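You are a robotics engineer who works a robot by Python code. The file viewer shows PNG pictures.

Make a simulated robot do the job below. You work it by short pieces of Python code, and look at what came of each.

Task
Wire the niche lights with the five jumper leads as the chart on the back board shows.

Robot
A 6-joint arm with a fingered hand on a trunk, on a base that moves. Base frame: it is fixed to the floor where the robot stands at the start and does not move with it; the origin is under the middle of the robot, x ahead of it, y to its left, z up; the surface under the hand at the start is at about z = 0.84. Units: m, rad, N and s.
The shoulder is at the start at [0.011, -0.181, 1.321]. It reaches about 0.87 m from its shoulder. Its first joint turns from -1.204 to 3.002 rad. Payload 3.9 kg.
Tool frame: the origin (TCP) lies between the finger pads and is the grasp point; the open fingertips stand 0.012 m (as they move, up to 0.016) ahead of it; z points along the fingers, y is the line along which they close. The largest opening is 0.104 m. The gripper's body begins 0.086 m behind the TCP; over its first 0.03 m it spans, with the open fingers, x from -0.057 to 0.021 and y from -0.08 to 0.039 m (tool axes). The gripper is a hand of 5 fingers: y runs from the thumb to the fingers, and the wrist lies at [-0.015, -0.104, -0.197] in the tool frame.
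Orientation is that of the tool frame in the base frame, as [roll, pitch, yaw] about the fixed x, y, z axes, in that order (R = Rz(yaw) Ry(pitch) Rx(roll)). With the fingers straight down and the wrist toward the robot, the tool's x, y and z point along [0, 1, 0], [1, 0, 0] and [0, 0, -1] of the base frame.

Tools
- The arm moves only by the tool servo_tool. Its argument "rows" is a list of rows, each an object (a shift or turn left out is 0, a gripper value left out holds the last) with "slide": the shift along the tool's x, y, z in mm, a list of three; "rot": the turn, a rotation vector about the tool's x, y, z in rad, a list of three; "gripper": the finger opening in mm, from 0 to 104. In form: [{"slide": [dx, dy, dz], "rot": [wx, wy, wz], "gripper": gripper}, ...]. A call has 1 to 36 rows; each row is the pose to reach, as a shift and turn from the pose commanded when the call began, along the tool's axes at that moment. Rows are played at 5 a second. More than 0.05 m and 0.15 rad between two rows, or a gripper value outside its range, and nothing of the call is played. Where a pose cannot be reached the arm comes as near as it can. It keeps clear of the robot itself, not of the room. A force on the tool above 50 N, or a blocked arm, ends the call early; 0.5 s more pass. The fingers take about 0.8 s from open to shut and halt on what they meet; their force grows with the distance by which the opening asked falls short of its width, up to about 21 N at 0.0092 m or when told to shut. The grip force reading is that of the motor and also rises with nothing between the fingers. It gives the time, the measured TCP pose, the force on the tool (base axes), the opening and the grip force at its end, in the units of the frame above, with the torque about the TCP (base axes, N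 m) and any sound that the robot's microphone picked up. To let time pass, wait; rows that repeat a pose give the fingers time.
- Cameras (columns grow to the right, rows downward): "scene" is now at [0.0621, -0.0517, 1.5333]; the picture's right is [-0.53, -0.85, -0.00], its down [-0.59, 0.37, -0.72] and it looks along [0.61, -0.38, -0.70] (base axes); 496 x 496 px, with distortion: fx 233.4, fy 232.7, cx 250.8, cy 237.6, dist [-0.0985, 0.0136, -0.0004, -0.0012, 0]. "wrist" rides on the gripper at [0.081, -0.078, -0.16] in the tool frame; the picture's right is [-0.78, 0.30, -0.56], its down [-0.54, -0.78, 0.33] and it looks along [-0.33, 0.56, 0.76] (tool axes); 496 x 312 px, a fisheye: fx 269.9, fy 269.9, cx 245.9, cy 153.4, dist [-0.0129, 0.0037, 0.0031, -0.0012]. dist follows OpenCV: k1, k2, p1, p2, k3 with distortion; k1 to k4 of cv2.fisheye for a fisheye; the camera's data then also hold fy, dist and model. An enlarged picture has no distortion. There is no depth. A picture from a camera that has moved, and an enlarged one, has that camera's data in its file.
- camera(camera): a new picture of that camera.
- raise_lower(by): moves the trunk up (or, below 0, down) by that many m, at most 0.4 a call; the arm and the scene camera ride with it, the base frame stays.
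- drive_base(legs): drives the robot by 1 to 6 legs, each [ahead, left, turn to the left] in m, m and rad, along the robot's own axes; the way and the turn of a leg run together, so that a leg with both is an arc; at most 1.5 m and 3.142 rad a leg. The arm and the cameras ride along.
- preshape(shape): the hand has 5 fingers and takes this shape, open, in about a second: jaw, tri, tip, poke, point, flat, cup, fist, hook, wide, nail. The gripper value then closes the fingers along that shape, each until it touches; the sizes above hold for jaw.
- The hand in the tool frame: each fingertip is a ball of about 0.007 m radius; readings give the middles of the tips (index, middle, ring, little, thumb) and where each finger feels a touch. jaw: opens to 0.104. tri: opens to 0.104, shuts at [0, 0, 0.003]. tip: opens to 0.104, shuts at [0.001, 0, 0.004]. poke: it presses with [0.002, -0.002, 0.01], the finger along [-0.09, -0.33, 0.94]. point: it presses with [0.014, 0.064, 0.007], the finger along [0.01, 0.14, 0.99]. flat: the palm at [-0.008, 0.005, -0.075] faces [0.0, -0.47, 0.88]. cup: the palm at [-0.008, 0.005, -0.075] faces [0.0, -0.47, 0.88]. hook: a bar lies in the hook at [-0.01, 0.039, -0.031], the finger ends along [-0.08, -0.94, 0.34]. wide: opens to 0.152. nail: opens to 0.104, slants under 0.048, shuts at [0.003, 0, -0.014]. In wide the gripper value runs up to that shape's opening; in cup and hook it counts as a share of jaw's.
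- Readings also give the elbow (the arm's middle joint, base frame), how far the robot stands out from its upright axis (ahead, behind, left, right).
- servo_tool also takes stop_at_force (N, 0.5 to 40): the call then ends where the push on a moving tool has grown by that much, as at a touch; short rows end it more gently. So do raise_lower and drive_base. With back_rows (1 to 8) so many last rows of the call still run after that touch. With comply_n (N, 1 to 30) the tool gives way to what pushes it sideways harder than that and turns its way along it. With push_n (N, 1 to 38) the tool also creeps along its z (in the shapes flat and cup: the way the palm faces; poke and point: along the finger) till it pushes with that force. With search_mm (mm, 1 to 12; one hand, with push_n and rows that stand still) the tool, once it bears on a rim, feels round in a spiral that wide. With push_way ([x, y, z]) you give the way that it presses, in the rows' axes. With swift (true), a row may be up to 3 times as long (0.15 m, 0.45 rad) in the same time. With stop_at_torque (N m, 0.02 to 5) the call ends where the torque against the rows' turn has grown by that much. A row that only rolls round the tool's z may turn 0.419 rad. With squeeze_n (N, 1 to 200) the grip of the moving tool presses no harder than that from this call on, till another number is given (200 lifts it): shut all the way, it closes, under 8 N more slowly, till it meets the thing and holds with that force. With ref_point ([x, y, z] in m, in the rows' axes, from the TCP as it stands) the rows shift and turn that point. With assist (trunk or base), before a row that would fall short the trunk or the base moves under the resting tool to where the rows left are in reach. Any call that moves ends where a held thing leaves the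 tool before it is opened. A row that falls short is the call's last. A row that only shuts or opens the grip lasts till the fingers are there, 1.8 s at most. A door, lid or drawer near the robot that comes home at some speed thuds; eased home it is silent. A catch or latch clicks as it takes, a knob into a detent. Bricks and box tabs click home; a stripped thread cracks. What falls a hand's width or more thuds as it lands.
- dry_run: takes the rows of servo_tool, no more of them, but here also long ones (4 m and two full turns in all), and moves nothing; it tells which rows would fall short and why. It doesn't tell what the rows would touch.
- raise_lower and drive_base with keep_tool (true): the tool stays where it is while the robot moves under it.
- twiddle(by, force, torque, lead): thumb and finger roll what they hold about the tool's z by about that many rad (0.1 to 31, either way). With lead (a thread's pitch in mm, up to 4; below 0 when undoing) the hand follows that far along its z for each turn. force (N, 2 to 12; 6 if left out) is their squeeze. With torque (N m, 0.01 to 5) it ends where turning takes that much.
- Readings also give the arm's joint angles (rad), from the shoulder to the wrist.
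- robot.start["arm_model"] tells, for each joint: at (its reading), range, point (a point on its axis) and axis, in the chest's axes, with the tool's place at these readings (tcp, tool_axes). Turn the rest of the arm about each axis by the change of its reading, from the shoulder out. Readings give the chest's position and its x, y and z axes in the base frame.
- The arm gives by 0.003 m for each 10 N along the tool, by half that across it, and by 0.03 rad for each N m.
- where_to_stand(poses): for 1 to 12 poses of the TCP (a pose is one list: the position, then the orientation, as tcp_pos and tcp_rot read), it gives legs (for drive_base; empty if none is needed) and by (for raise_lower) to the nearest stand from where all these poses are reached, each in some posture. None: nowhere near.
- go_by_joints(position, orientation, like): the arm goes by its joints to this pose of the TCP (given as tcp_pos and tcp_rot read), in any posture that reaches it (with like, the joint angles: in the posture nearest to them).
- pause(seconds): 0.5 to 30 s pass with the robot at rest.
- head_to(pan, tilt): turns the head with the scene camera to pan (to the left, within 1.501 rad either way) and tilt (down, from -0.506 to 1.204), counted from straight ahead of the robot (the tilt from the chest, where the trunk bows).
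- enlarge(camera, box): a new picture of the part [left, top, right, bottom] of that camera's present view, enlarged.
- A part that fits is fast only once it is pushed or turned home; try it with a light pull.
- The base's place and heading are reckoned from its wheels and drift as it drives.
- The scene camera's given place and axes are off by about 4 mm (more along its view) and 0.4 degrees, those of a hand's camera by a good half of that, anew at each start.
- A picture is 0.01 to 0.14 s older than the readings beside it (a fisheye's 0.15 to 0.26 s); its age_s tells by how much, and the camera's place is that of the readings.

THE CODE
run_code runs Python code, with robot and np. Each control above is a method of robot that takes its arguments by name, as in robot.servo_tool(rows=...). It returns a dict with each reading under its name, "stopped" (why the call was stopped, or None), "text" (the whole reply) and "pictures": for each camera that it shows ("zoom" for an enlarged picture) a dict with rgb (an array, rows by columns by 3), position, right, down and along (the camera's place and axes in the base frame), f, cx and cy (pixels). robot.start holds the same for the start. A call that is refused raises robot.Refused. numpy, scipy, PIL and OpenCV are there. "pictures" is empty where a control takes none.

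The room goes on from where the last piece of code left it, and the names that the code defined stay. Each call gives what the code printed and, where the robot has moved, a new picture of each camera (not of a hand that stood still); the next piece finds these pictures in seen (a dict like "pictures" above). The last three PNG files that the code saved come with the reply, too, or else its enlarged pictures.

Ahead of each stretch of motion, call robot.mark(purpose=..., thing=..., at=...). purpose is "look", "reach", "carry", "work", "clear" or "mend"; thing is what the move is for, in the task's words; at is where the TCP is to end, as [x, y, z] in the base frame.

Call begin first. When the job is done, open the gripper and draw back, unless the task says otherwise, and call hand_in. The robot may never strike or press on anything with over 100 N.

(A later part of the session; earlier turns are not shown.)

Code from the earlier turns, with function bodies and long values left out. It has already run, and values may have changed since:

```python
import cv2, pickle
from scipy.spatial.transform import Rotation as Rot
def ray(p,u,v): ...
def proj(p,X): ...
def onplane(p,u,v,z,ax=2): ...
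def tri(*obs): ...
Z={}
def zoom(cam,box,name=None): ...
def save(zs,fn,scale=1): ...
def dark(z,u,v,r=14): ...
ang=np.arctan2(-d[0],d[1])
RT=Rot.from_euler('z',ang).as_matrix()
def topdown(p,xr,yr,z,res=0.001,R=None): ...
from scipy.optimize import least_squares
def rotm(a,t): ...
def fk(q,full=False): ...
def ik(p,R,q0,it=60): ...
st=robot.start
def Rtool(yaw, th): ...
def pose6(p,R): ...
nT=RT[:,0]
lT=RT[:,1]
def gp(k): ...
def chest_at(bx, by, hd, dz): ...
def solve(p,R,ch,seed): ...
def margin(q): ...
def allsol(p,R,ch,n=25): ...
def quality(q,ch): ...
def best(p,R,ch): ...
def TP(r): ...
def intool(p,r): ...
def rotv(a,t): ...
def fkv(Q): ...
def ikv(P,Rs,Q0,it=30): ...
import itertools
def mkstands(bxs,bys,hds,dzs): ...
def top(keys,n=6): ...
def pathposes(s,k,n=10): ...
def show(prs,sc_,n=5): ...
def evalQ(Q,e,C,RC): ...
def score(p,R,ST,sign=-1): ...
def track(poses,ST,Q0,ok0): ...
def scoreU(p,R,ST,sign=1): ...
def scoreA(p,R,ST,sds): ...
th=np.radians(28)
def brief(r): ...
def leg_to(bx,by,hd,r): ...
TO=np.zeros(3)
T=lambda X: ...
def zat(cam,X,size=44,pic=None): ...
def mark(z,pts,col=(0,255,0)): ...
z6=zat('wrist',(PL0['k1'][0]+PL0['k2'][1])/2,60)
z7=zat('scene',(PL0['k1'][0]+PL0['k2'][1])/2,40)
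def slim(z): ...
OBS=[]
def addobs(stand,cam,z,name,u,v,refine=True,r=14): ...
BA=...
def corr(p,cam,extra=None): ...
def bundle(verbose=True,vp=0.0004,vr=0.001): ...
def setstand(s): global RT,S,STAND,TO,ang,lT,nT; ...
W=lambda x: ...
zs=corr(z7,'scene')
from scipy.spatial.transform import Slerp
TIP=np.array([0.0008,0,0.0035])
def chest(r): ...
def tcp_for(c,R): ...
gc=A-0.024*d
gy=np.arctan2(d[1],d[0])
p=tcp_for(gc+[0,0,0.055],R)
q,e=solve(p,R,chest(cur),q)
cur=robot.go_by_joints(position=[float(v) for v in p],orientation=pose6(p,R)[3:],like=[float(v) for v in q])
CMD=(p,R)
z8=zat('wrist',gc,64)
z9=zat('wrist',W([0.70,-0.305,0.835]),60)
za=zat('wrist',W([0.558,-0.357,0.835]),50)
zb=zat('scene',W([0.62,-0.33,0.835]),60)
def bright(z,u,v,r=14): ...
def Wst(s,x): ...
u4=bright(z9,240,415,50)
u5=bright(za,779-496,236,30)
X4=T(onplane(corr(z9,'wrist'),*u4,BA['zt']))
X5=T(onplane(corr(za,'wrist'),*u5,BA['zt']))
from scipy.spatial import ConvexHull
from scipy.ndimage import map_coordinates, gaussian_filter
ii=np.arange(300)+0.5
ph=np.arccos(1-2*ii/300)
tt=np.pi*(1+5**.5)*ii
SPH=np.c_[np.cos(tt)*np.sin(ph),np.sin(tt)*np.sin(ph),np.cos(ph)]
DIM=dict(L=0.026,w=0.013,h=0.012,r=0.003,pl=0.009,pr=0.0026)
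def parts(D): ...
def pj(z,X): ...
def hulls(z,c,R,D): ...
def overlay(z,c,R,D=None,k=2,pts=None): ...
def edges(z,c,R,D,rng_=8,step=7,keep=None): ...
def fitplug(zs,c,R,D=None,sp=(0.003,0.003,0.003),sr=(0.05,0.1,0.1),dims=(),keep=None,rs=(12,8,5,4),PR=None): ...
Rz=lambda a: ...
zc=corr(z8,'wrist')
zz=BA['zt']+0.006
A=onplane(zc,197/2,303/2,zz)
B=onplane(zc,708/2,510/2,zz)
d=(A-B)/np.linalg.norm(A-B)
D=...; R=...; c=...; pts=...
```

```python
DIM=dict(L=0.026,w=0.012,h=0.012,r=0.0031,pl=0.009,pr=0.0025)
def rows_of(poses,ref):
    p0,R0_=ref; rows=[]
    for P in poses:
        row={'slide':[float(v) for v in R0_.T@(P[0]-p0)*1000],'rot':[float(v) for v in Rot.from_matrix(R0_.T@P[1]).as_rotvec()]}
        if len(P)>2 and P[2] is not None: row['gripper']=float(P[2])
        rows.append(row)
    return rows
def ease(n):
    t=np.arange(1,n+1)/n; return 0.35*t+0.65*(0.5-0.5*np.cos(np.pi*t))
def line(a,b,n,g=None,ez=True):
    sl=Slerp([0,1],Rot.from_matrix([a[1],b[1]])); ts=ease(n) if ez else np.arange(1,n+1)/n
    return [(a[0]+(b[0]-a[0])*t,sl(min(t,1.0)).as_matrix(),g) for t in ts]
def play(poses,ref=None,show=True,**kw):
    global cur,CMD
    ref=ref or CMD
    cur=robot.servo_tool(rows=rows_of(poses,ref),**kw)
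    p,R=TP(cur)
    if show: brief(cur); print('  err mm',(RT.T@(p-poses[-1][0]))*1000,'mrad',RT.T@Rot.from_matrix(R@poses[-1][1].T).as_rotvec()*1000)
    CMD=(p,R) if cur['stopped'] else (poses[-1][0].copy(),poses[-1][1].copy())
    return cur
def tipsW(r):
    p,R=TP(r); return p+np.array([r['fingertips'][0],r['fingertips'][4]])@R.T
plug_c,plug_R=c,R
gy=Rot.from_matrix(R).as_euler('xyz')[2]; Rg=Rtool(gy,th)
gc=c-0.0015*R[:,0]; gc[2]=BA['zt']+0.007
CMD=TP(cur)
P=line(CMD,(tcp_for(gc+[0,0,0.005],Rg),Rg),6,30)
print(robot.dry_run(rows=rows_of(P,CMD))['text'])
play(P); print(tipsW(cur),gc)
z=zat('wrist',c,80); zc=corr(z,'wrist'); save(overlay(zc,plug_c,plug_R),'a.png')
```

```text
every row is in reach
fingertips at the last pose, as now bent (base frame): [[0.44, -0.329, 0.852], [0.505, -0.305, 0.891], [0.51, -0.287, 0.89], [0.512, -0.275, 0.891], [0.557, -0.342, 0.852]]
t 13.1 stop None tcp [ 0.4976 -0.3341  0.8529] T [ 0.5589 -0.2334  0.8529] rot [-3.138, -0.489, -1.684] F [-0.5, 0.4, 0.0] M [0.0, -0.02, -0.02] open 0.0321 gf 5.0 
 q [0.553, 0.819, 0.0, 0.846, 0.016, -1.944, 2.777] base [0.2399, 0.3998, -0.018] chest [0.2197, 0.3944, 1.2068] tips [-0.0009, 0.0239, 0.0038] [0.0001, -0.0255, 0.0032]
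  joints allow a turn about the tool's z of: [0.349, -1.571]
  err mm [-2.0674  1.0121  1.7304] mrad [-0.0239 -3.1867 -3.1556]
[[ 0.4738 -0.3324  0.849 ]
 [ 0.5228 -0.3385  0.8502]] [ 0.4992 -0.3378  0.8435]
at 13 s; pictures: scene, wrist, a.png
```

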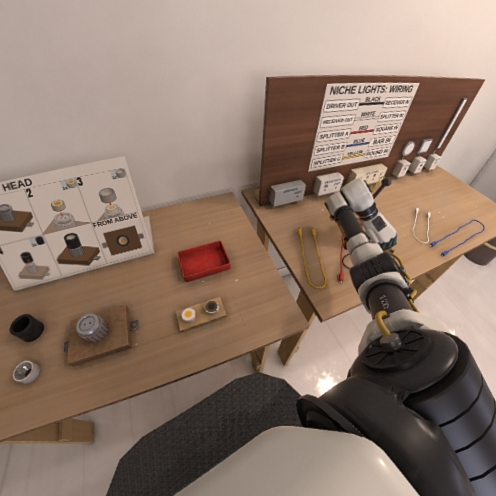

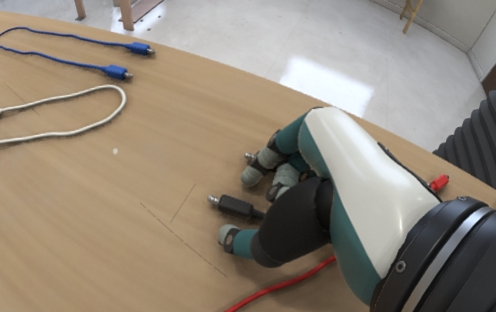

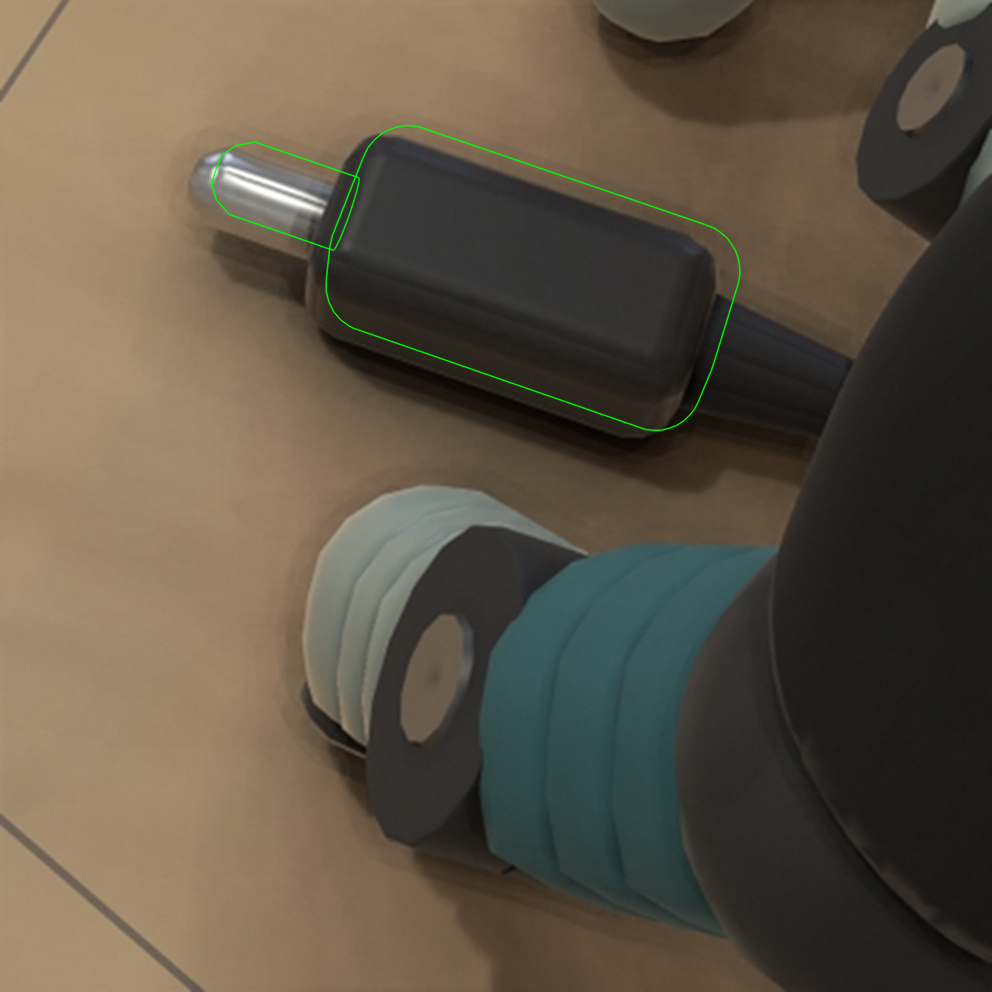

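```python
def shift_to(z,c,R,u,v,X=np.array([0.022,0,0])):
    # move the model sideways in the picture so that its point X is seen at u,v
    P=c+R@X; o,d=ray(z,u,v); return c+(o+d*((P-o)@d)-P)
c0=shift_to(zc,plug_c,plug_R,191/2,178/2)
c1,R1,D1,pts=fitplug(zc,c0,plug_R,sp=(.005,.005,.005),sr=(1e-4,1e-4,.1))
print('free depth',T(c1),np.degrees(Rot.from_matrix(R1).as_euler('xyz')),'before',T(plug_c))
print('in tool',TP(cur)[1].T@(c1-TP(cur)[0]))
c8,R8,_,_=fitplug(corr(z8,'wrist'),plug_c,plug_R,sp=(.005,.005,.005),sr=(1e-4,1e-4,.1)); print('prev free',T(c8))
save(overlay(zc,c1,R1,pts=pts[0]),'a.png')
zm=zat('wrist',W(list(BA['marks']['m6'])+[BA['zt']]),80); zm2=zat('wrist',W(list(BA['marks']['m5'])+[BA['zt']]),50)
MK=[W(list(v)+[BA['zt']]) for v in BA['marks'].values()]
save([mark(corr(zm,'wrist'),MK),mark(corr(zm2,'wrist'),MK)],'b.png')
print(intool(z,cur)['position'],intool(z,cur)['along'],z['age_s'])
```

```text
free depth [ 0.5621 -0.2393  0.8415] [ -0.      -0.     -95.9286] before [ 0.5613 -0.2382  0.8425]
in tool [ 0.0001 -0.0027  0.013 ]
prev free [ 0.5612 -0.2382  0.8423]
[ 0.0821 -0.0785 -0.158 ] [-0.3332  0.5558  0.7616] 0.163
at 13 s; pictures: a.png, b.png
```

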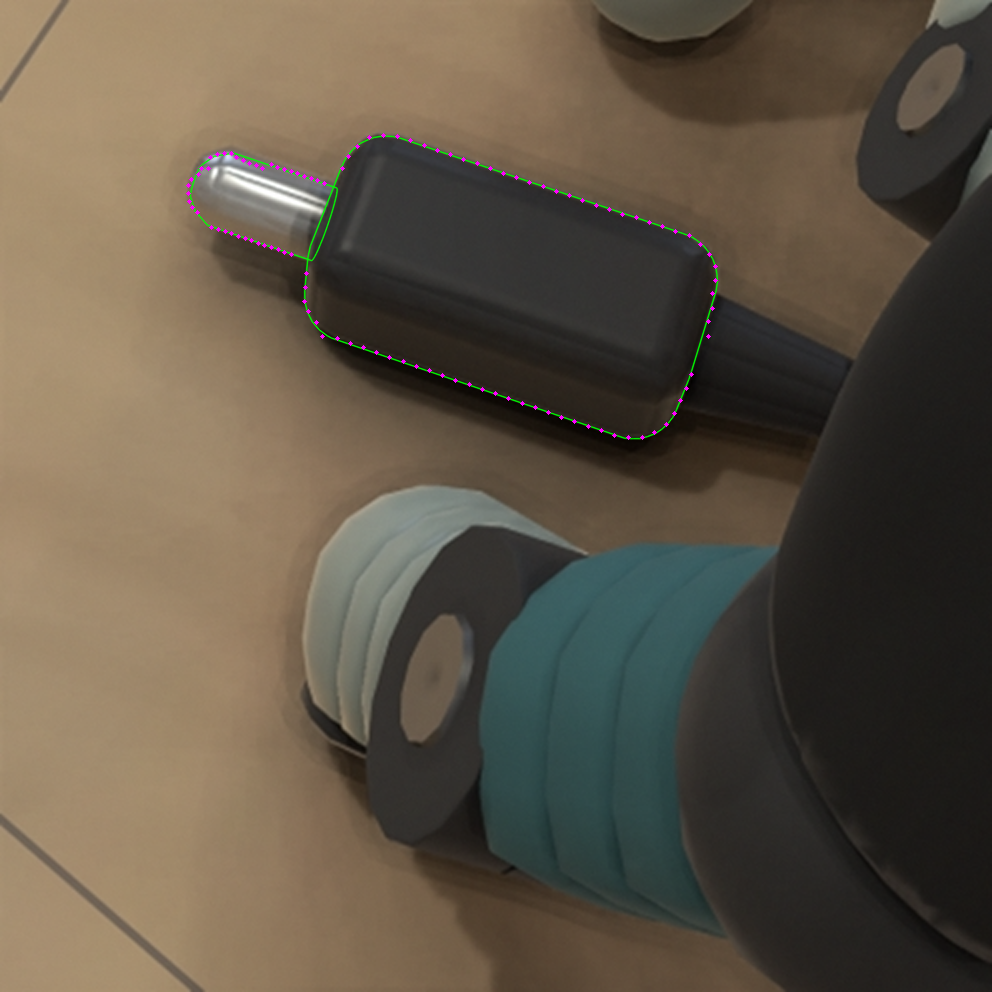

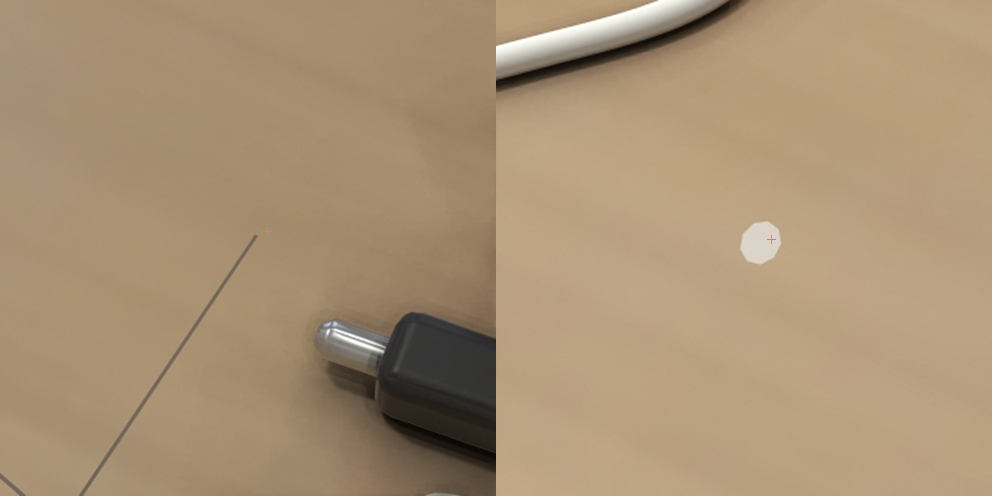

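```python
CAMS=[]
def logcam(z,r):
    q=intool(z,r); CAMS.append(np.r_[q['position'],Rot.from_matrix(np.c_[q['right'],q['down'],q['along']]).as_rotvec()])
logcam(st['pictures']['wrist'],st); logcam(z,cur)
print(np.array(CAMS))
p0,R0c=CMD
fwd=Rz(gy)[:,0]
P=[(p0+np.array([0,0,-0.001*i-0.001])+(0.001*fwd-0.0014*R0c[:,1]),R0c,30) for i in range(1,10)]
play(P,stop_at_force=2.0); print(tipsW(cur))
z=zat('wrist',c1,80); logcam(z,cur); zc=corr(z,'wrist')
c2,R2,D1,pts=fitplug(zc,c1,R1,sp=(.005,.005,.005),sr=(1e-4,1e-4,.1),rs=(20,12,8,5,4))
print('plug',T(c2),'in tool',TP(cur)[1].T@(c2-TP(cur)[0]),CAMS[-1])
save(overlay(zc,c2,R2,pts=pts[0]),'a.png')
```

```text
[[ 0.0796 -0.0779 -0.16   -0.6727  0.6709  2.5062]
 [ 0.0821 -0.0785 -0.158  -0.6725  0.6722  2.5071]]
t 14.2 stop stopped in row 3: the force on the tool changed by as much as was asked; the commanded pose now lies on the row's line, as far along as the tool got tcp [ 0.4998 -0.334   0.852 ] T [ 0.561  -0.2328  0.852 ] rot [-3.138, -0.489, -1.684] F [0.2, 0.3, 1.6] M [0.0, -0.03, 0.0] open 0.0319 gf 0.1 
 q [0.564, 0.815, 0.0, 0.831, 0.005, -1.936, 2.773] base [0.2399, 0.3998, -0.018] chest [0.2196, 0.3947, 1.2068] tips [0.0001, 0.022, 0.0043] [-0.0005, -0.0229, 0.0022]
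  touch: [-, -, -, -, [-0.0061, -0.0243, 0.0107]] | joints allow a turn about the tool's z of: [0.349, -1.571] | stopped in row 3: the force on the tool changed by as much as was asked; the commanded pose now lies on the row's line, as far along as the tool got
  err mm [-1.4168  2.4149 10.8304] mrad [-0.0239 -3.1867 -3.1556]
[[ 0.4777 -0.3336  0.8482]
 [ 0.5225 -0.3371  0.8499]]
plug [ 0.5609 -0.2377  0.8431] in tool [0.0001 0.0006 0.0101] [ 0.0815 -0.0766 -0.16   -0.6722  0.6738  2.5074]
at 14 s; pictures: scene, wrist, a.png
```

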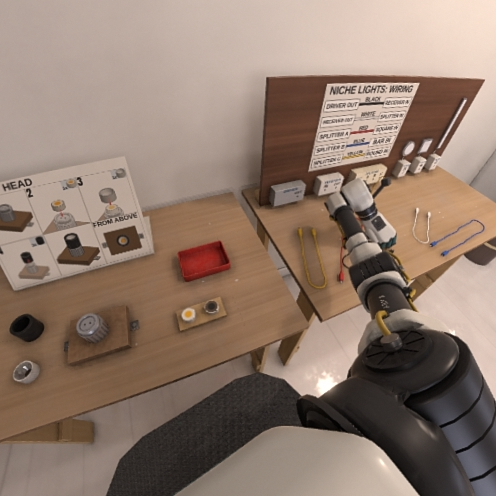

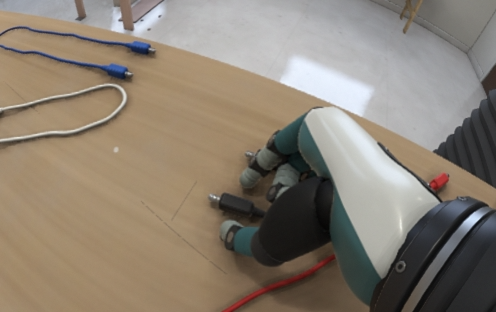

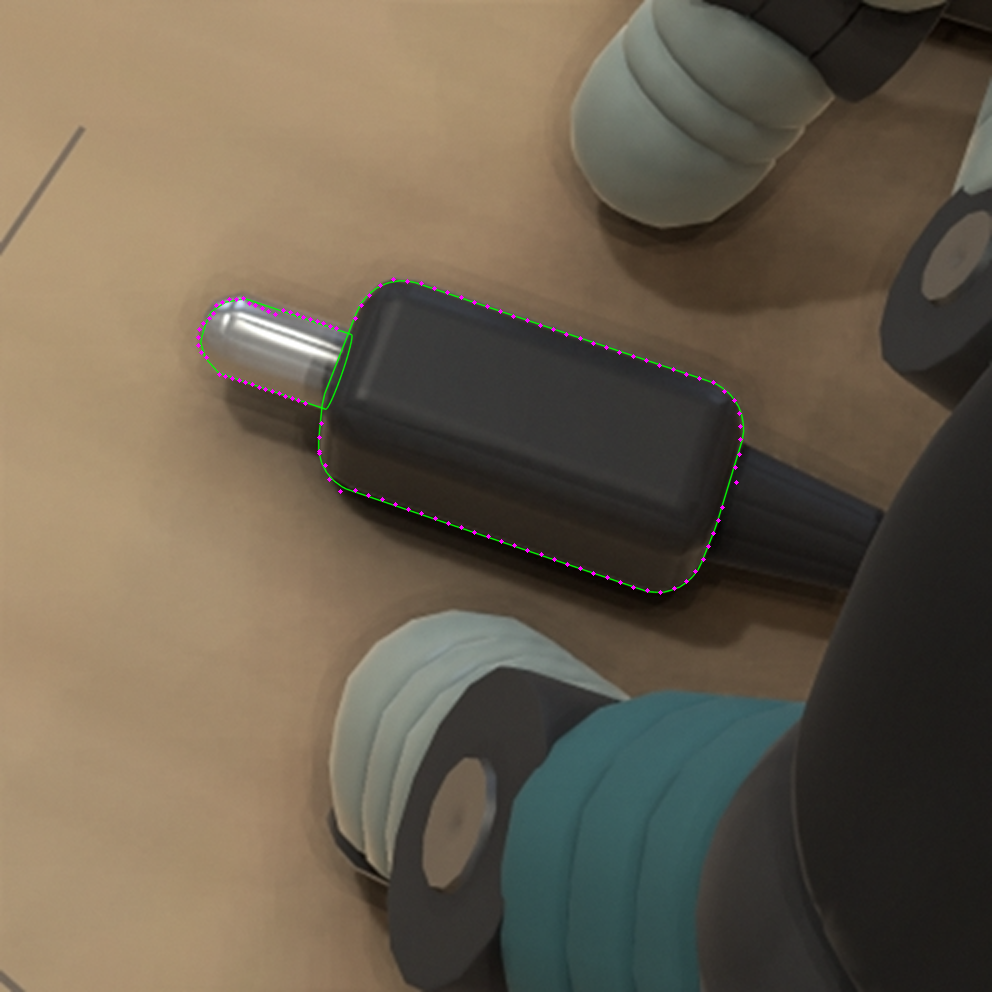

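```python
p0,R0c=CMD
play([(p0,R0c,0),(p0,R0c,0)]); print(tipsW(cur),cur['fingertips'])
z=zat('wrist',c2,80); logcam(z,cur); zc=corr(z,'wrist')
def keepfront(j,X,p): return j==1 or X[0]>0.006 or X[0]<-0.0105
c3,R3,D1,pts=fitplug(zc,c2,R2,sp=(.003,.003,.003),sr=(0.1,0.05,.1),rs=(14,10,6,4),keep=keepfront)
print('plug',T(c3),np.degrees(Rot.from_matrix(R3).as_euler('xyz')),'in tool',TP(cur)[1].T@(c3-TP(cur)[0]),CAMS[-1])
save(overlay(zc,c3,R3,pts=pts[0]),'a.png')
```

```text
t 15.5 stop None tcp [ 0.4999 -0.3341  0.8518] T [ 0.5611 -0.2329  0.8518] rot [-3.138, -0.489, -1.684] F [0.5, 0.4, 0.5] M [0.0, -0.02, -0.01] open 0.009 gf 12.3 
 q [0.565, 0.815, 0.0, 0.829, 0.005, -1.936, 2.773] base [0.2399, 0.3998, -0.018] chest [0.2197, 0.3946, 1.2068] tips [0.0014, 0.0089, 0.0049] [0.0007, -0.0134, 0.0036]
  mean force: [0.05, 0.2, 0.9] | touch: [[0.0004, 0.0042, 0.0041], -, -, -, [0.0001, -0.009, 0.003]] | joints allow a turn about the tool's z of: [0.349, -1.571]
  err mm [ 0.1179 -0.0781 -0.2   ] mrad [0. 0. 0.]
[[ 0.4907 -0.3366  0.8481]
 [ 0.513  -0.3379  0.849 ]] [[0.0014, 0.0089, 0.0049], [-0.0082, -0.0041, -0.0486], [-0.0251, -0.0062, -0.0564], [-0.0361, -0.0082, -0.0627], [0.0007, -0.0134, 0.0036]]
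plug [ 0.5616 -0.2378  0.8428] [ -2.04    -1.6305 -94.8975] in tool [ 0.0001 -0.0001  0.0102] [ 0.0816 -0.0766 -0.16   -0.6727  0.674   2.5072]
at 16 s; pictures: scene, wrist, a.png
```

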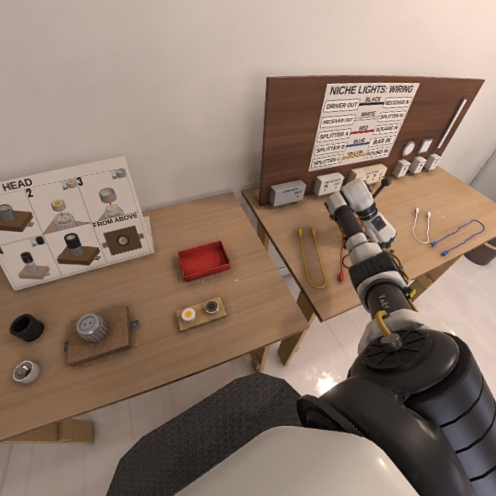

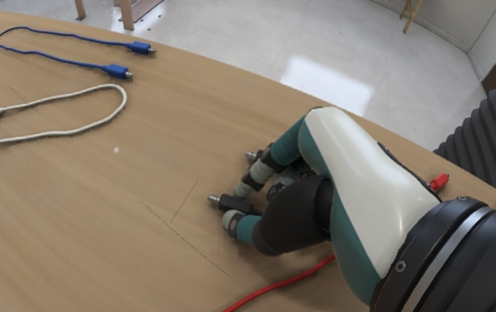

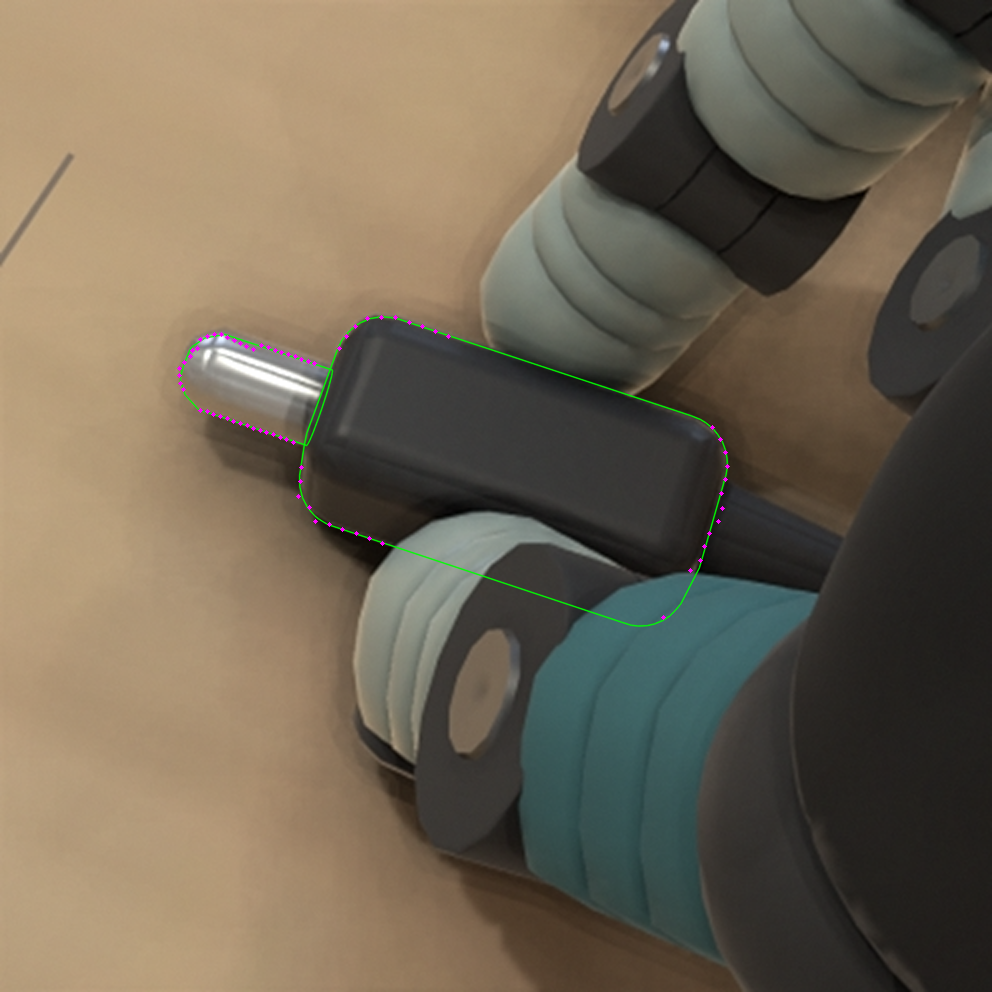

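```python
CAMR=Rot.from_rotvec(np.array(CAMS)[:,3:].mean(0)).as_matrix(); CAMP=np.array([0.081,-0.078,-0.160])
def tcam(z):
    # the hand camera's picture, placed in the tool frame (fixed mount, fitted error)
    q=dict(z); q['position']=CAMP.copy(); q['right'],q['down'],q['along']=CAMR.T; return corr(q,'wrist')
def toolpose_by_cam(z):
    M=np.c_[z['right'],z['down'],z['along']]; U,_,Vt=np.linalg.svd(M); R=(U@Vt)@CAMR.T
    return np.array(z['position'])-R@CAMP,R
pt_,Rt_=toolpose_by_cam(z); HC=Rt_.T@(c3-pt_); HR=Rt_.T@R2; print('held',HC,HR[:,0])
def bez(P,n,ez=True):
    from math import comb
    ts=ease(n) if ez else np.arange(1,n+1)/n; m=len(P)-1
    return [sum(comb(m,i)*t**i*(1-t)**(m-i)*np.array(P[i]) for i in range(m+1)) for t in ts],ts
def yaw_of(R): return np.arctan2(R[1,0],R[0,0])
def check(poses,q=None,ch=None,every=1):
    q=np.array(q if q is not None else cur['joint angles']); ch=ch or chest(cur); worst=9; out=[]
    for P in poses:
        q,e=solve(P[0],P[1],ch,q); m=evalQ(q[None],np.array([e]),ch[0][None]-TO,ch[1][None])[0]; out.append(round(float(m),2))
    prev=CMD; mx=0;mr=0
    for P in poses:
        mx=max(mx,np.linalg.norm(P[0]-prev[0])); mr=max(mr,Rot.from_matrix(prev[1].T@P[1]).magnitude()); prev=P
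    print('margins',out,'end q',q.round(2),'step',round(mx,3),round(mr,3)); return q
def front(s,gap,R=None):
    R=Rtool(ang,th) if R is None else R
    return S[s]-gap*nT-R@(HC+0.022*HR[:,0]),R
p0,R0c=CMD; y0=yaw_of(R0c); pe,Re=front('drv',0.014); pe=pe+[0,0,0.0015]
pts,ts=bez([p0,p0+0.02*nT+[0,0,0.055],pe-0.09*nT+[0,0,0.005],pe],17)
P=[(p,Rtool(y0+(ang-y0)*min(1,max(0,(t-0.03)/0.92)),th),0) for p,t in zip(pts,ts)]
check(P); print(robot.dry_run(rows=rows_of(P,CMD))['text'])
```

```text
held [-0.0006 -0.0016  0.0102] [ 0.8826 -0.0086  0.47  ]
margins [0.09, 0.08, 0.06, 0.05, 0.06, 0.07, 0.09, 0.13, 0.18, 0.24, 0.31, 0.38, 0.46, 0.53, 0.59, 0.62, 0.64] end q [ 0.58  0.56  0.    1.24 -0.16 -1.37  1.73] step 0.032 0.13
every row is in reach
fingertips at the last pose, as now bent (base frame): [[0.774, -0.215, 0.89], [0.744, -0.196, 0.931], [0.727, -0.19, 0.931], [0.715, -0.186, 0.932], [0.778, -0.193, 0.891]]
at 16 s; pictures: scene, wrist
```

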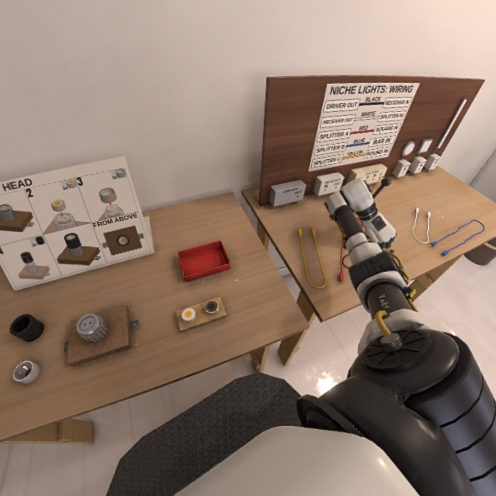

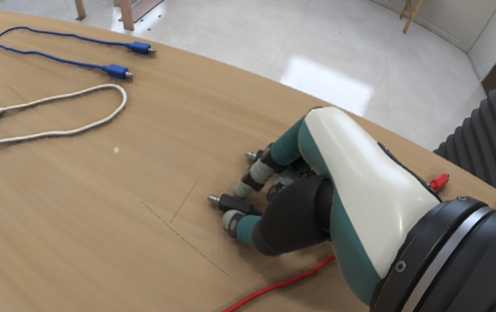

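```python
robot.mark(purpose='carry',thing='black lead plug to DRIVER OUT',at=[float(v) for v in pe])
play(P)
def lookheld(size=96,fit=True,c0=None,R0_=None,rs=(14,10,6,4)):
    p,R=TP(cur); z=zat('wrist',p+R@(HC+0.017*HR[:,0]),size); logcam(z,cur); zt_=tcam(z)
    c,Rr,_,pts=fitplug(zt_,HC if c0 is None else c0,HR if R0_ is None else R0_,sp=(.002,.001,.001),sr=(0.05,0.1,.06),rs=rs,keep=keepfront)
    e=Rot.from_matrix(Rtool(0,th)@Rr).as_euler('xyz')
    print('held c',c*1000,'tip',(c+0.022*Rr[:,0])*1000,'roll,pitch,yaw deg',np.degrees(e))
    return z,c,Rr,overlay(zt_,c,Rr,pts=pts[0])
zh,hc,hr,im=lookheld(); save(im,'a.png')
zs=zat('scene',S['drv']-0.02*nT,40); save(mark(corr(zs,'scene'),[S['drv']]),'b.png')
```

```text
t 19.9 stop None tcp [ 0.7717 -0.2065  0.8931] T [ 0.8021 -0.0538  0.8931] rot [3.141, -0.489, -0.199] F [-0.8, 0.0, 0.1] M [0.01, 0.01, -0.02] open 0.0078 gf 9.4 
 q [0.571, 0.567, 0.0, 1.26, -0.164, -1.379, 1.726] base [0.2399, 0.3998, -0.018] chest [0.2211, 0.3969, 1.2074] tips [0.0017, 0.0098, 0.0035] [0.0012, -0.0128, 0.0013]
  touch: [[0.0007, 0.0042, 0.0039], -, -, -, [0.0008, -0.007, 0.0029]] | joints allow a turn about the tool's z of: [1.047, -1.571]
  err mm [-2.0475 -2.2718  0.8292] mrad [-0.5231 -0.3081  0.7532]
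Traceback (most recent call last):
  File "code34", line 10, in <module>
    zh,hc,hr,im=lookheld(); save(im,'a.png')
                ~~~~~~~~^^
  File "code34", line 6, in lookheld
    c,Rr,_,pts=fitplug(zt_,HC if c0 is None else c0,HR if R0_ is None else R0_,sp=(.002,.001,.001),sr=(0.05,0.1,.06),rs=rs,keep=keepfront)
               ~~~~~~~^^^^^^^^^^^^^^^^^^^^^^^^^^^^^^^^^^^^^^^^^^^^^^^^^^^^^^^^^^^^^^^^^^^^^^^^^^^^^^^^^^^^^^^^^^^^^^^^^^^^^^^^^^^^^^^^^^^^
  File "code28", line 82, in fitplug
    r=least_squares(f,x,x_scale=np.r_[[.001]*3,[.03]*3,[.001]*len(dims)],diff_step=None); x=r.x
  File "code28", line 81, in f
    return np.r_[np.concatenate(res),x[:3]/sp,x[3:6]/sr,x[6:]/0.002]
                 ~~~~~~~~~~~~~~^^^^^
ValueError: need at least one array to concatenate
at 20 s; pictures: scene, wrist, 067_zoom.png
```

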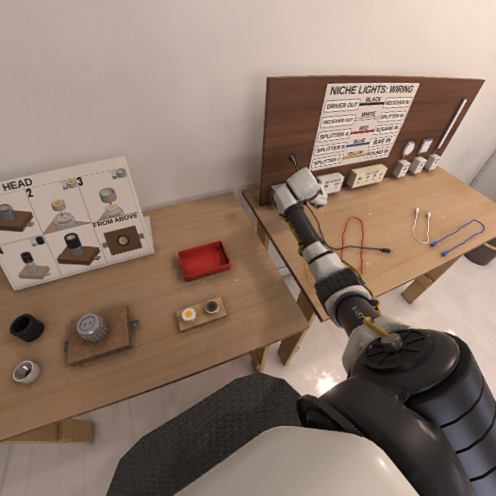

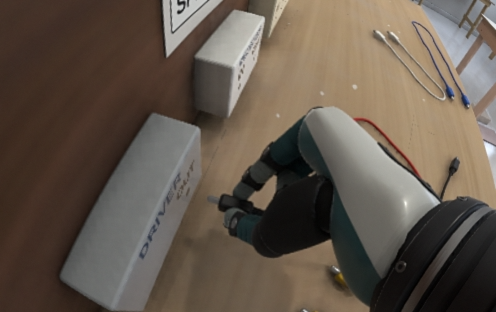

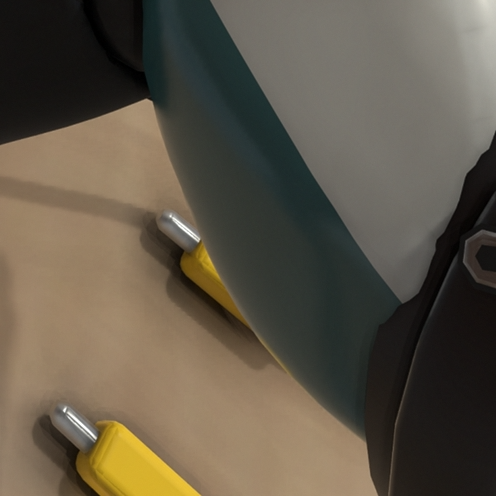

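```python
PIC={}
def fresh():
    for c in ('scene','wrist'): PIC[c]=robot.camera(camera=c)['pictures'][c]
def zat(cam,X,size=44,pic=None):
    p=pic or PIC[cam]; u,v=proj(p,X); H,W_=p['rgb'].shape[:2]
    l=min(max(u-size/2,0),W_-size); t=min(max(v-size/2,0),H-size)
    return zoom(cam,[round(l),round(t),round(l)+size,round(t)+size])
fresh()
zh,hc,hr,im=lookheld(); save(im,'a.png')
zr=zat('wrist',(S['rin']+S['rout'])/2,60); zr2=zat('wrist',S['sin'],40); zm=zat('wrist',W([0.75,-0.22,0.8365]),100)
MK=[W(list(v)+[BA['zt']]) for v in BA['marks'].values()]
save([mark(corr(z,'wrist'),list(S.values())+MK) for z in (zr,zr2,zm)],'b.png')
zk=zat('scene',W([0.52,-0.22,0.84]),60); save(zk,'c.png')
print(proj(corr(zh,'wrist'),S['drv']))
```

```text
held c [ 0.1876 -2.115   8.9131] tip [19.8398 -3.4753 18.708 ] roll,pitch,yaw deg [-1.629  -1.5047  3.5462]
[132.0557 202.9465]
at 20 s; pictures: a.png, b.png, c.png
```

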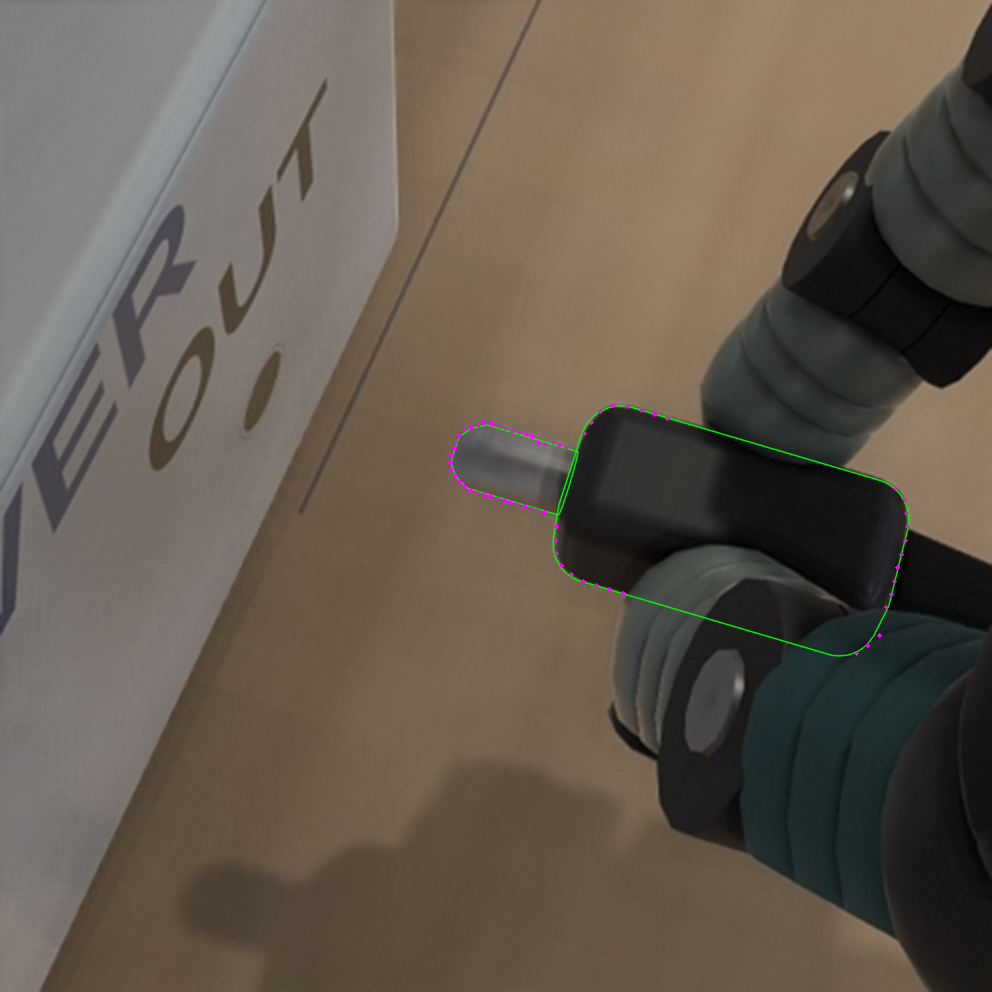

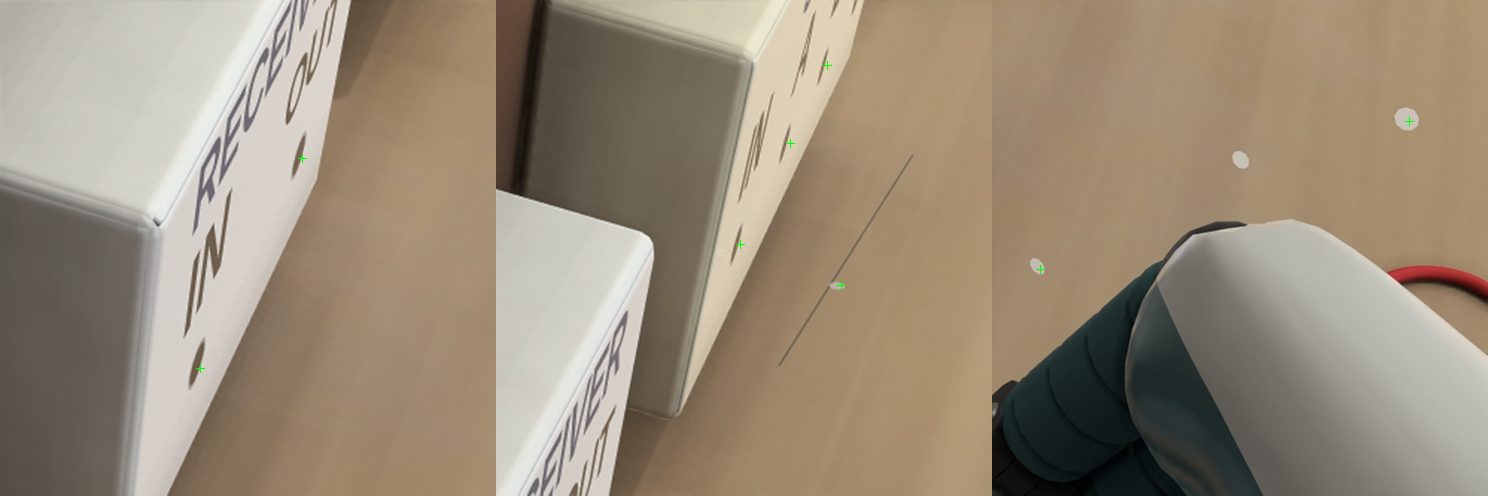

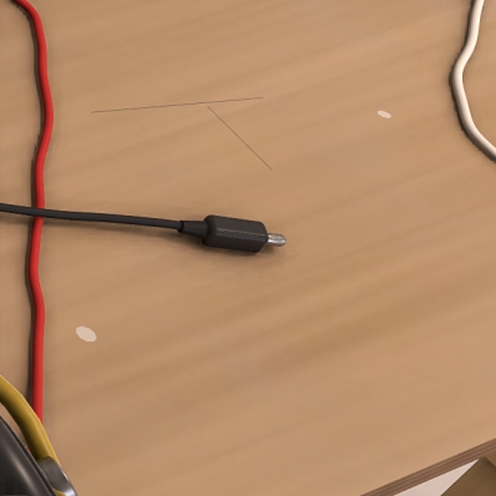

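```python
def hole(z,X,r=None):
    zc=corr(z,'wrist'); u,v=proj(zc,X); dist=np.linalg.norm(X-zc['position'])
    r=r or int(z['f']*0.0042/dist*1.15)+3
    uu=dark(z,u,v,r); return dark(z,*uu,r)
def spot(z,X):
    zc=corr(z,'wrist'); u,v=proj(zc,X); uu=bright(z,u,v,20); return bright(z,*uu,20)
new=[(zh,'drv',hole(zh,S['drv'])),(zr,'rin',hole(zr,S['rin'])),(zr,'rout',hole(zr,S['rout'])),(zr2,'sin',hole(zr2,S['sin'])),(zr2,'A',hole(zr2,S['A']))]
mw=lambda m:W(list(BA['marks'][m])+[BA['zt']])
new+=[(zm,'m1',spot(zm,mw('m1'))),(zm,'m4',spot(zm,mw('m4'))),(zr2,'m2',(838-496,286))]
for z,n,uv in new: print(n,np.round(uv,1)); addobs(STAND,'wrist',z,n,*uv,False)
u9=bright(zm,1240-992,160,20); BA['marks']['m9']=T(onplane(corr(zm,'wrist'),*u9,BA['zt']))[:2]; addobs(STAND,'wrist',zm,'m9',*u9,False)
u=proj(corr(Z['s_L'],'scene'),Wst(0,list(BA['marks']['m9'])+[BA['zt']])); addobs(0,'scene',Z['s_L'],'m9',*bright(Z['s_L'],*u,7),False)
bundle(vp=0.0008,vr=0.0012); setstand(1)
def toolpose_vis(z):
    # tool pose in the base frame as the fitted view gives it
    vid=('wrist',tuple(np.round(z['position'],4)),tuple(np.round(z['along'],3)))
    zc=corr(z,'wrist',BA['cams']['wrist']+BA['views'][vid]); zt_=tcam(z)
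    M=lambda q:np.c_[q['right'],q['down'],q['along']]
    R=M(zc)@M(zt_).T; return zc['position']-R@zt_['position'],R
def offset(z,s,hc,hr):
    p,R=toolpose_vis(z); tip=p+R@(hc+0.022*hr[:,0]); d=RT.T@(S[s]-tip); ax=RT.T@R@hr[:,0]
    print('hole - tip (ahead,left,up) mm',d*1000,'plug axis yaw,pitch-up deg',np.degrees([np.arctan2(ax[1],ax[0]),np.arcsin(ax[2])]))
    return d,ax
zt_=tcam(zh); hc,hr,_,_=fitplug(zt_,hc,hr,sp=(.002,.001,.002),sr=(0.05,0.1,.06),rs=(5,4),keep=keepfront); print(hc*1000,np.degrees(Rot.from_matrix(Rtool(0,th)@hr).as_euler('xyz')))
d,ax=offset(zh,'drv',hc,hr)
```

```text
drv [130.6 195.6]
rin [196.4 363.3]
rout [298.2 155.4]
sin [239.8 244. ]
A [288.4 143.7]
m1 [ 45.  265.8]
m4 [414.3 118.5]
m2 [342 286]
cost 18.8 n 66 maxres mm 0.39 sz 0.8805+-0.0023 zt 0.8356 sy [-0.0495 -0.1777 -0.2318 -0.3519 -0.3978 -0.4379 -0.4779 -0.6353 -0.7555 -0.8759]
 stand [-0.0029  0.0053 -0.2004] cams [[ 0.8899 -3.0378  1.2398 -3.1077  1.2491  1.8141]
 [-1.3665  1.8416 -1.1835  1.8402  0.0792  0.9137]] max view [0.3386 0.4586 0.4119 0.3882 0.4875 0.4441]
[ 0.3637 -2.9474  8.7525] [-2.8028 -0.7712  3.1193]
hole - tip (ahead,left,up) mm [16.375  -0.5257 -3.2171] plug axis yaw,pitch-up deg [3.2195 0.7521]
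at 20 s; pictures: none, as the robot has not moved
```

```python
def aligned(d,ax,gap,hc,hr,pitch=True):
    # commanded pose that puts the pin's tip 'gap' before the hole, its axis along the socket's
    p0,R0c=CMD; tipt=hc+0.022*hr[:,0]; tip=p0+R0c@tipt
    dy=-np.arctan2(ax[1],ax[0]); dp=np.arcsin(ax[2]) if pitch else 0
    Rn=Rot.from_rotvec(lT*dp).as_matrix()@Rz(dy)@R0c
    return tip+RT@(d-np.array([gap,0,0]))-Rn@tipt,Rn
HC,HR=hc,hr
tg=aligned(d,ax,0.003,hc,hr,pitch=False)
play(line(CMD,tg,4,0))
def measure(s,others=(),marks=(),size=84,showo=True):
    global HC,HR
    fresh(); zh,hc,hr,im=lookheld(size,rs=(10,6,4))
    new=[(zh,s,hole(zh,S[s]))]; ims=[]
    for o in others:
        z=zat('wrist',S[o],44); new.append((z,o,hole(z,S[o])))
    for m in marks:
        z=zat('wrist',mw(m),44); zc=corr(z,'wrist'); u,v=proj(zc,mw(m)); uu=bright(z,u,v,45); new.append((z,m,bright(z,*uu,45)))
    for z,n,uv in new:
        addobs(STAND,'wrist',z,n,*uv,False)
        t=cv2.getRectSubPix(z['rgb'],(124,124),(float(uv[0]),float(uv[1]))).copy(); cv2.drawMarker(t,(62,62),(0,255,0),cv2.MARKER_CROSS,9,1); ims.append(t)
    bundle(vp=0.0008,vr=0.0012); setstand(STAND)
    hc,hr,_,_=fitplug(tcam(zh),hc,hr,sp=(.002,.001,.002),sr=(0.05,0.1,.06),rs=(4,),keep=keepfront)
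    HC,HR=hc,hr
    strip=np.vstack(ims); strip=np.pad(strip,((0,992-strip.shape[0]),(0,0),(0,0)))
    save([im,strip],'a.png')
    return offset(zh,s,hc,hr)
d,ax=measure('drv',['rin','rout'],['m1'])
```

```text
t 21.1 stop None tcp [ 0.7858 -0.2098  0.8898] T [ 0.8157 -0.0538  0.8898] rot [-3.137, -0.485, -0.261] F [1.1, -0.8, -0.4] M [0.01, 0.02, 0.01] open 0.0078 gf 9.2 
 q [0.656, 0.52, 0.0, 1.14, -0.237, -1.368, 1.756] base [0.2399, 0.3998, -0.018] chest [0.2213, 0.3969, 1.2074] tips [0.0017, 0.0098, 0.0035] [0.0012, -0.0128, 0.0013]
  touch: [[0.0009, 0.0035, 0.0039], -, -, -, [0.0003, -0.008, 0.0027]] | joints allow a turn about the tool's z of: [0.873, -2.618]
  err mm [-0.7551 -3.6625  0.7463] mrad [ 4.2668  3.45   -2.6285]
held c [ 0.4217 -3.0559  8.5501] tip [20.068  -4.04   18.4017] roll,pitch,yaw deg [-3.818  -1.3673  2.5647]
cost 393.6 n 70 maxres mm 1.23 sz 0.8837+-0.0022 zt 0.8388 sy [-0.0499 -0.1777 -0.2317 -0.3515 -0.3975 -0.4375 -0.4775 -0.6351 -0.7556 -0.8763]
 stand [-0.0058  0.0012 -0.1927] cams [[ 3.576  -1.8267  0.7777 -0.6496 -0.9198 -2.0174]
 [-2.4122  1.1053 -3.6673  2.81    4.6275 -0.3962]] max view [ 2.1095  1.4353  0.5842  2.4422  6.4295 10.2052]
hole - tip (ahead,left,up) mm [-1.1     2.3062  0.7246] plug axis yaw,pitch-up deg [-1.792   0.4456]
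at 21 s; pictures: scene, wrist, a.png
```

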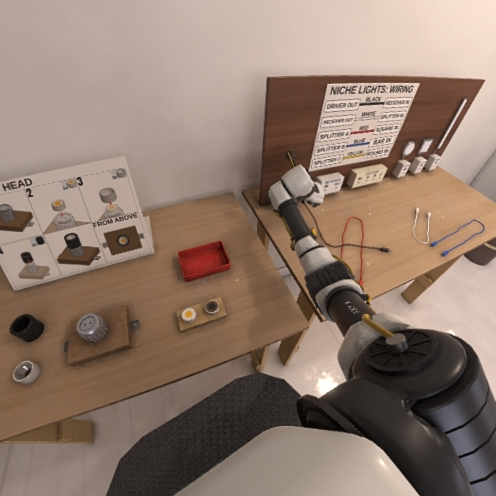

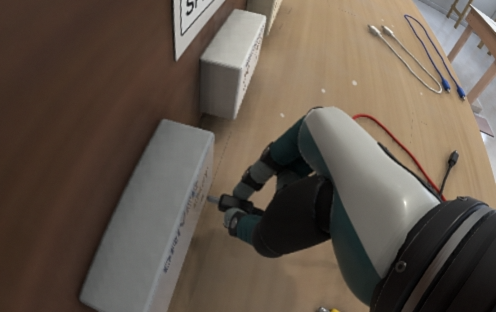

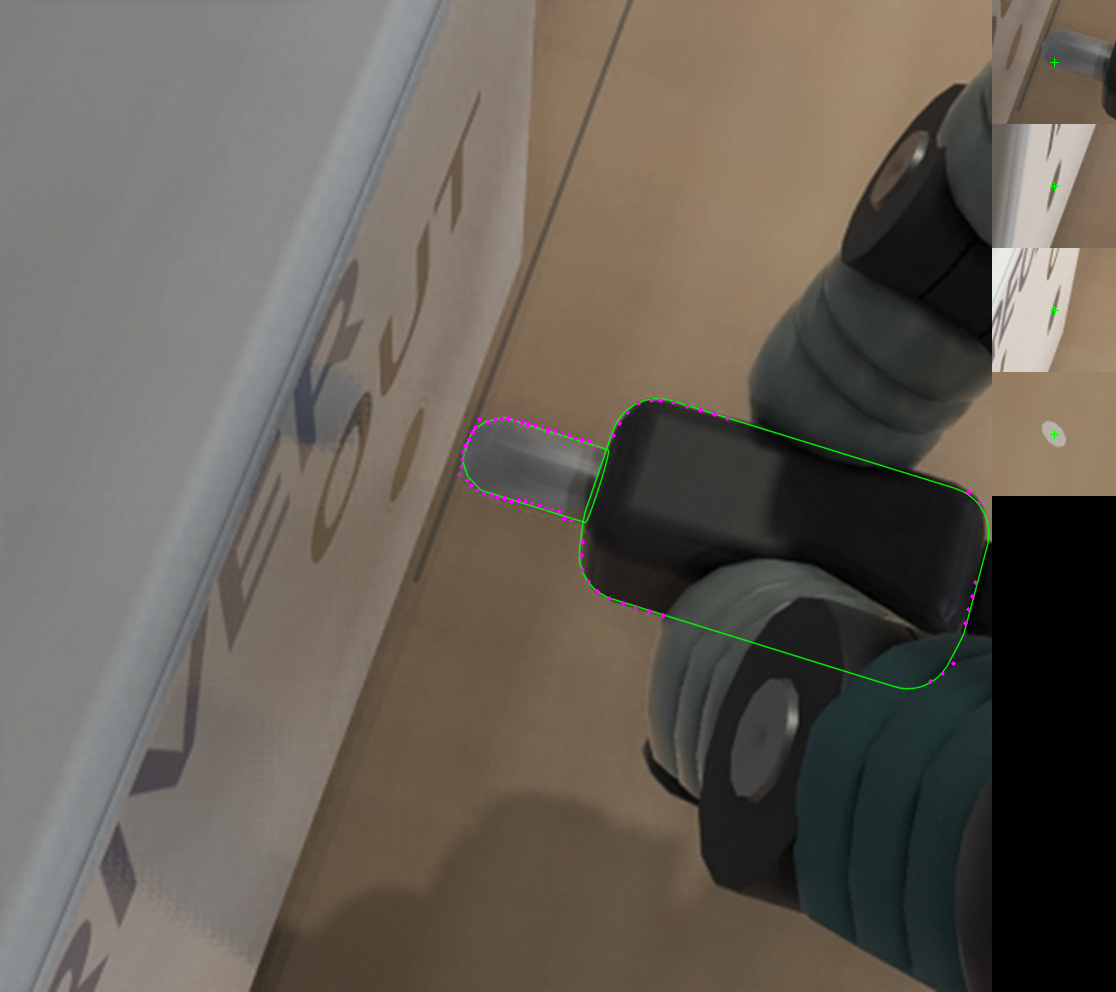

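```python
def hole(z,X,srch=22,guess=None,avoid=None):
    zc=corr(z,'wrist'); a=np.linspace(0,2*np.pi,24,endpoint=False); c=proj(zc,X)
    ring=lambda r:pj(zc,X+r*(np.cos(a)[:,None]*lT+np.sin(a)[:,None]*np.array([0,0,1.])))-c
    ins=np.vstack([ring(r) for r in (0.001,0.0018,0.0024)]); e=ring(0.0028)
    t=np.roll(e,-1,0)-np.roll(e,1,0); n=np.c_[t[:,1],-t[:,0]]; n/=np.linalg.norm(n,axis=1)[:,None]; n*=np.sign((n*e).sum(1))[:,None]
    out=np.vstack([ring(0.0031)+n*1.5,ring(0.0033)+n*2.5])
    g=np.log(gaussian_filter(z['rgb'][...,2].astype(float),0.7)+5)
    c=np.array(guess if guess is not None else c,float)
    for rg,stp in ((srch,1.0),(1.5,0.2)):
        G=np.stack(np.meshgrid(np.arange(-rg,rg+.01,stp),np.arange(-rg,rg+.01,stp)),-1).reshape(-1,2)+c
        sm=lambda P:map_coordinates(g,[G[:,1:2]+P[:,1],G[:,0:1]+P[:,0]],order=1,mode='nearest')
        I=sm(ins);O=sm(out); s=O.mean(1)-I.mean(1)-0.7*I.std(1)-0.5*O.std(1); c=G[np.argmax(s)]
    return c
bad=OBS[-4]; print(bad[4:]); del OBS[-4]
bundle(False,vp=0.0008,vr=0.0012); setstand(1)
p,R=TP(cur); zh=zat('wrist',p+R@(HC+0.017*HR[:,0]),84)
uv=hole(zh,S['drv']); print(uv); addobs(1,'wrist',zh,'drv',*uv,False)
bundle(vp=0.0008,vr=0.0012); setstand(1)
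hc,hr,_,pts=fitplug(tcam(zh),HC,HR,sp=(.002,.001,.002),sr=(0.05,0.1,.06),rs=(8,5,4),keep=keepfront); print(hc*1000,np.degrees(Rot.from_matrix(Rtool(0,th)@hr).as_euler('xyz')))
d,ax=offset(zh,'drv',hc,hr)
def holemark(im,z,s,k=2):
    p,R=toolpose_vis(z); zt_=tcam(z); a=np.linspace(0,2*np.pi,40)
    X=(S[s]+0.0028*(np.cos(a)[:,None]*lT+np.sin(a)[:,None]*np.array([0,0,1.]))-p)@R
    cv2.polylines(im,[np.round(((pj(zt_,X)+0.5)*k-0.5)*16).astype(np.int32)],True,(0,255,255),1,cv2.LINE_AA,4)
    X=(S[s]-np.array([0,0.03])[:,None]*nT-p)@R
    cv2.polylines(im,[np.round(((pj(zt_,X)+0.5)*k-0.5)*16).astype(np.int32)],False,(255,255,0),1,cv2.LINE_AA,4)
    return im
save(holemark(overlay(tcam(zh),hc,hr),zh,'drv'),'a.png')
```

```text
('drv', np.float64(242.85509890496076), np.float64(241.6047315864049))
[202.3314 233.2049]
cost 37.5 n 70 maxres mm 0.47 sz 0.8800+-0.0022 zt 0.8350 sy [-0.0494 -0.1777 -0.2318 -0.3521 -0.3981 -0.4382 -0.4782 -0.6357 -0.756  -0.8764]
 stand [-0.002   0.0063 -0.2019] cams [[ 0.0246 -3.1766  0.3966 -3.4577  1.3513  2.5023]
 [-0.9402  1.8136 -1.0464  2.1076 -1.0651  0.9011]] max view [0.9814 0.6389 0.6085 1.023  1.0257 2.7372]
[ 0.4355 -2.9963  8.2509] [-4.4016 -1.1054  2.3488]
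hole - tip (ahead,left,up) mm [ 3.7069  1.2724 -1.6149] plug axis yaw,pitch-up deg [-0.7516  0.8474]
at 21 s; pictures: a.png
```

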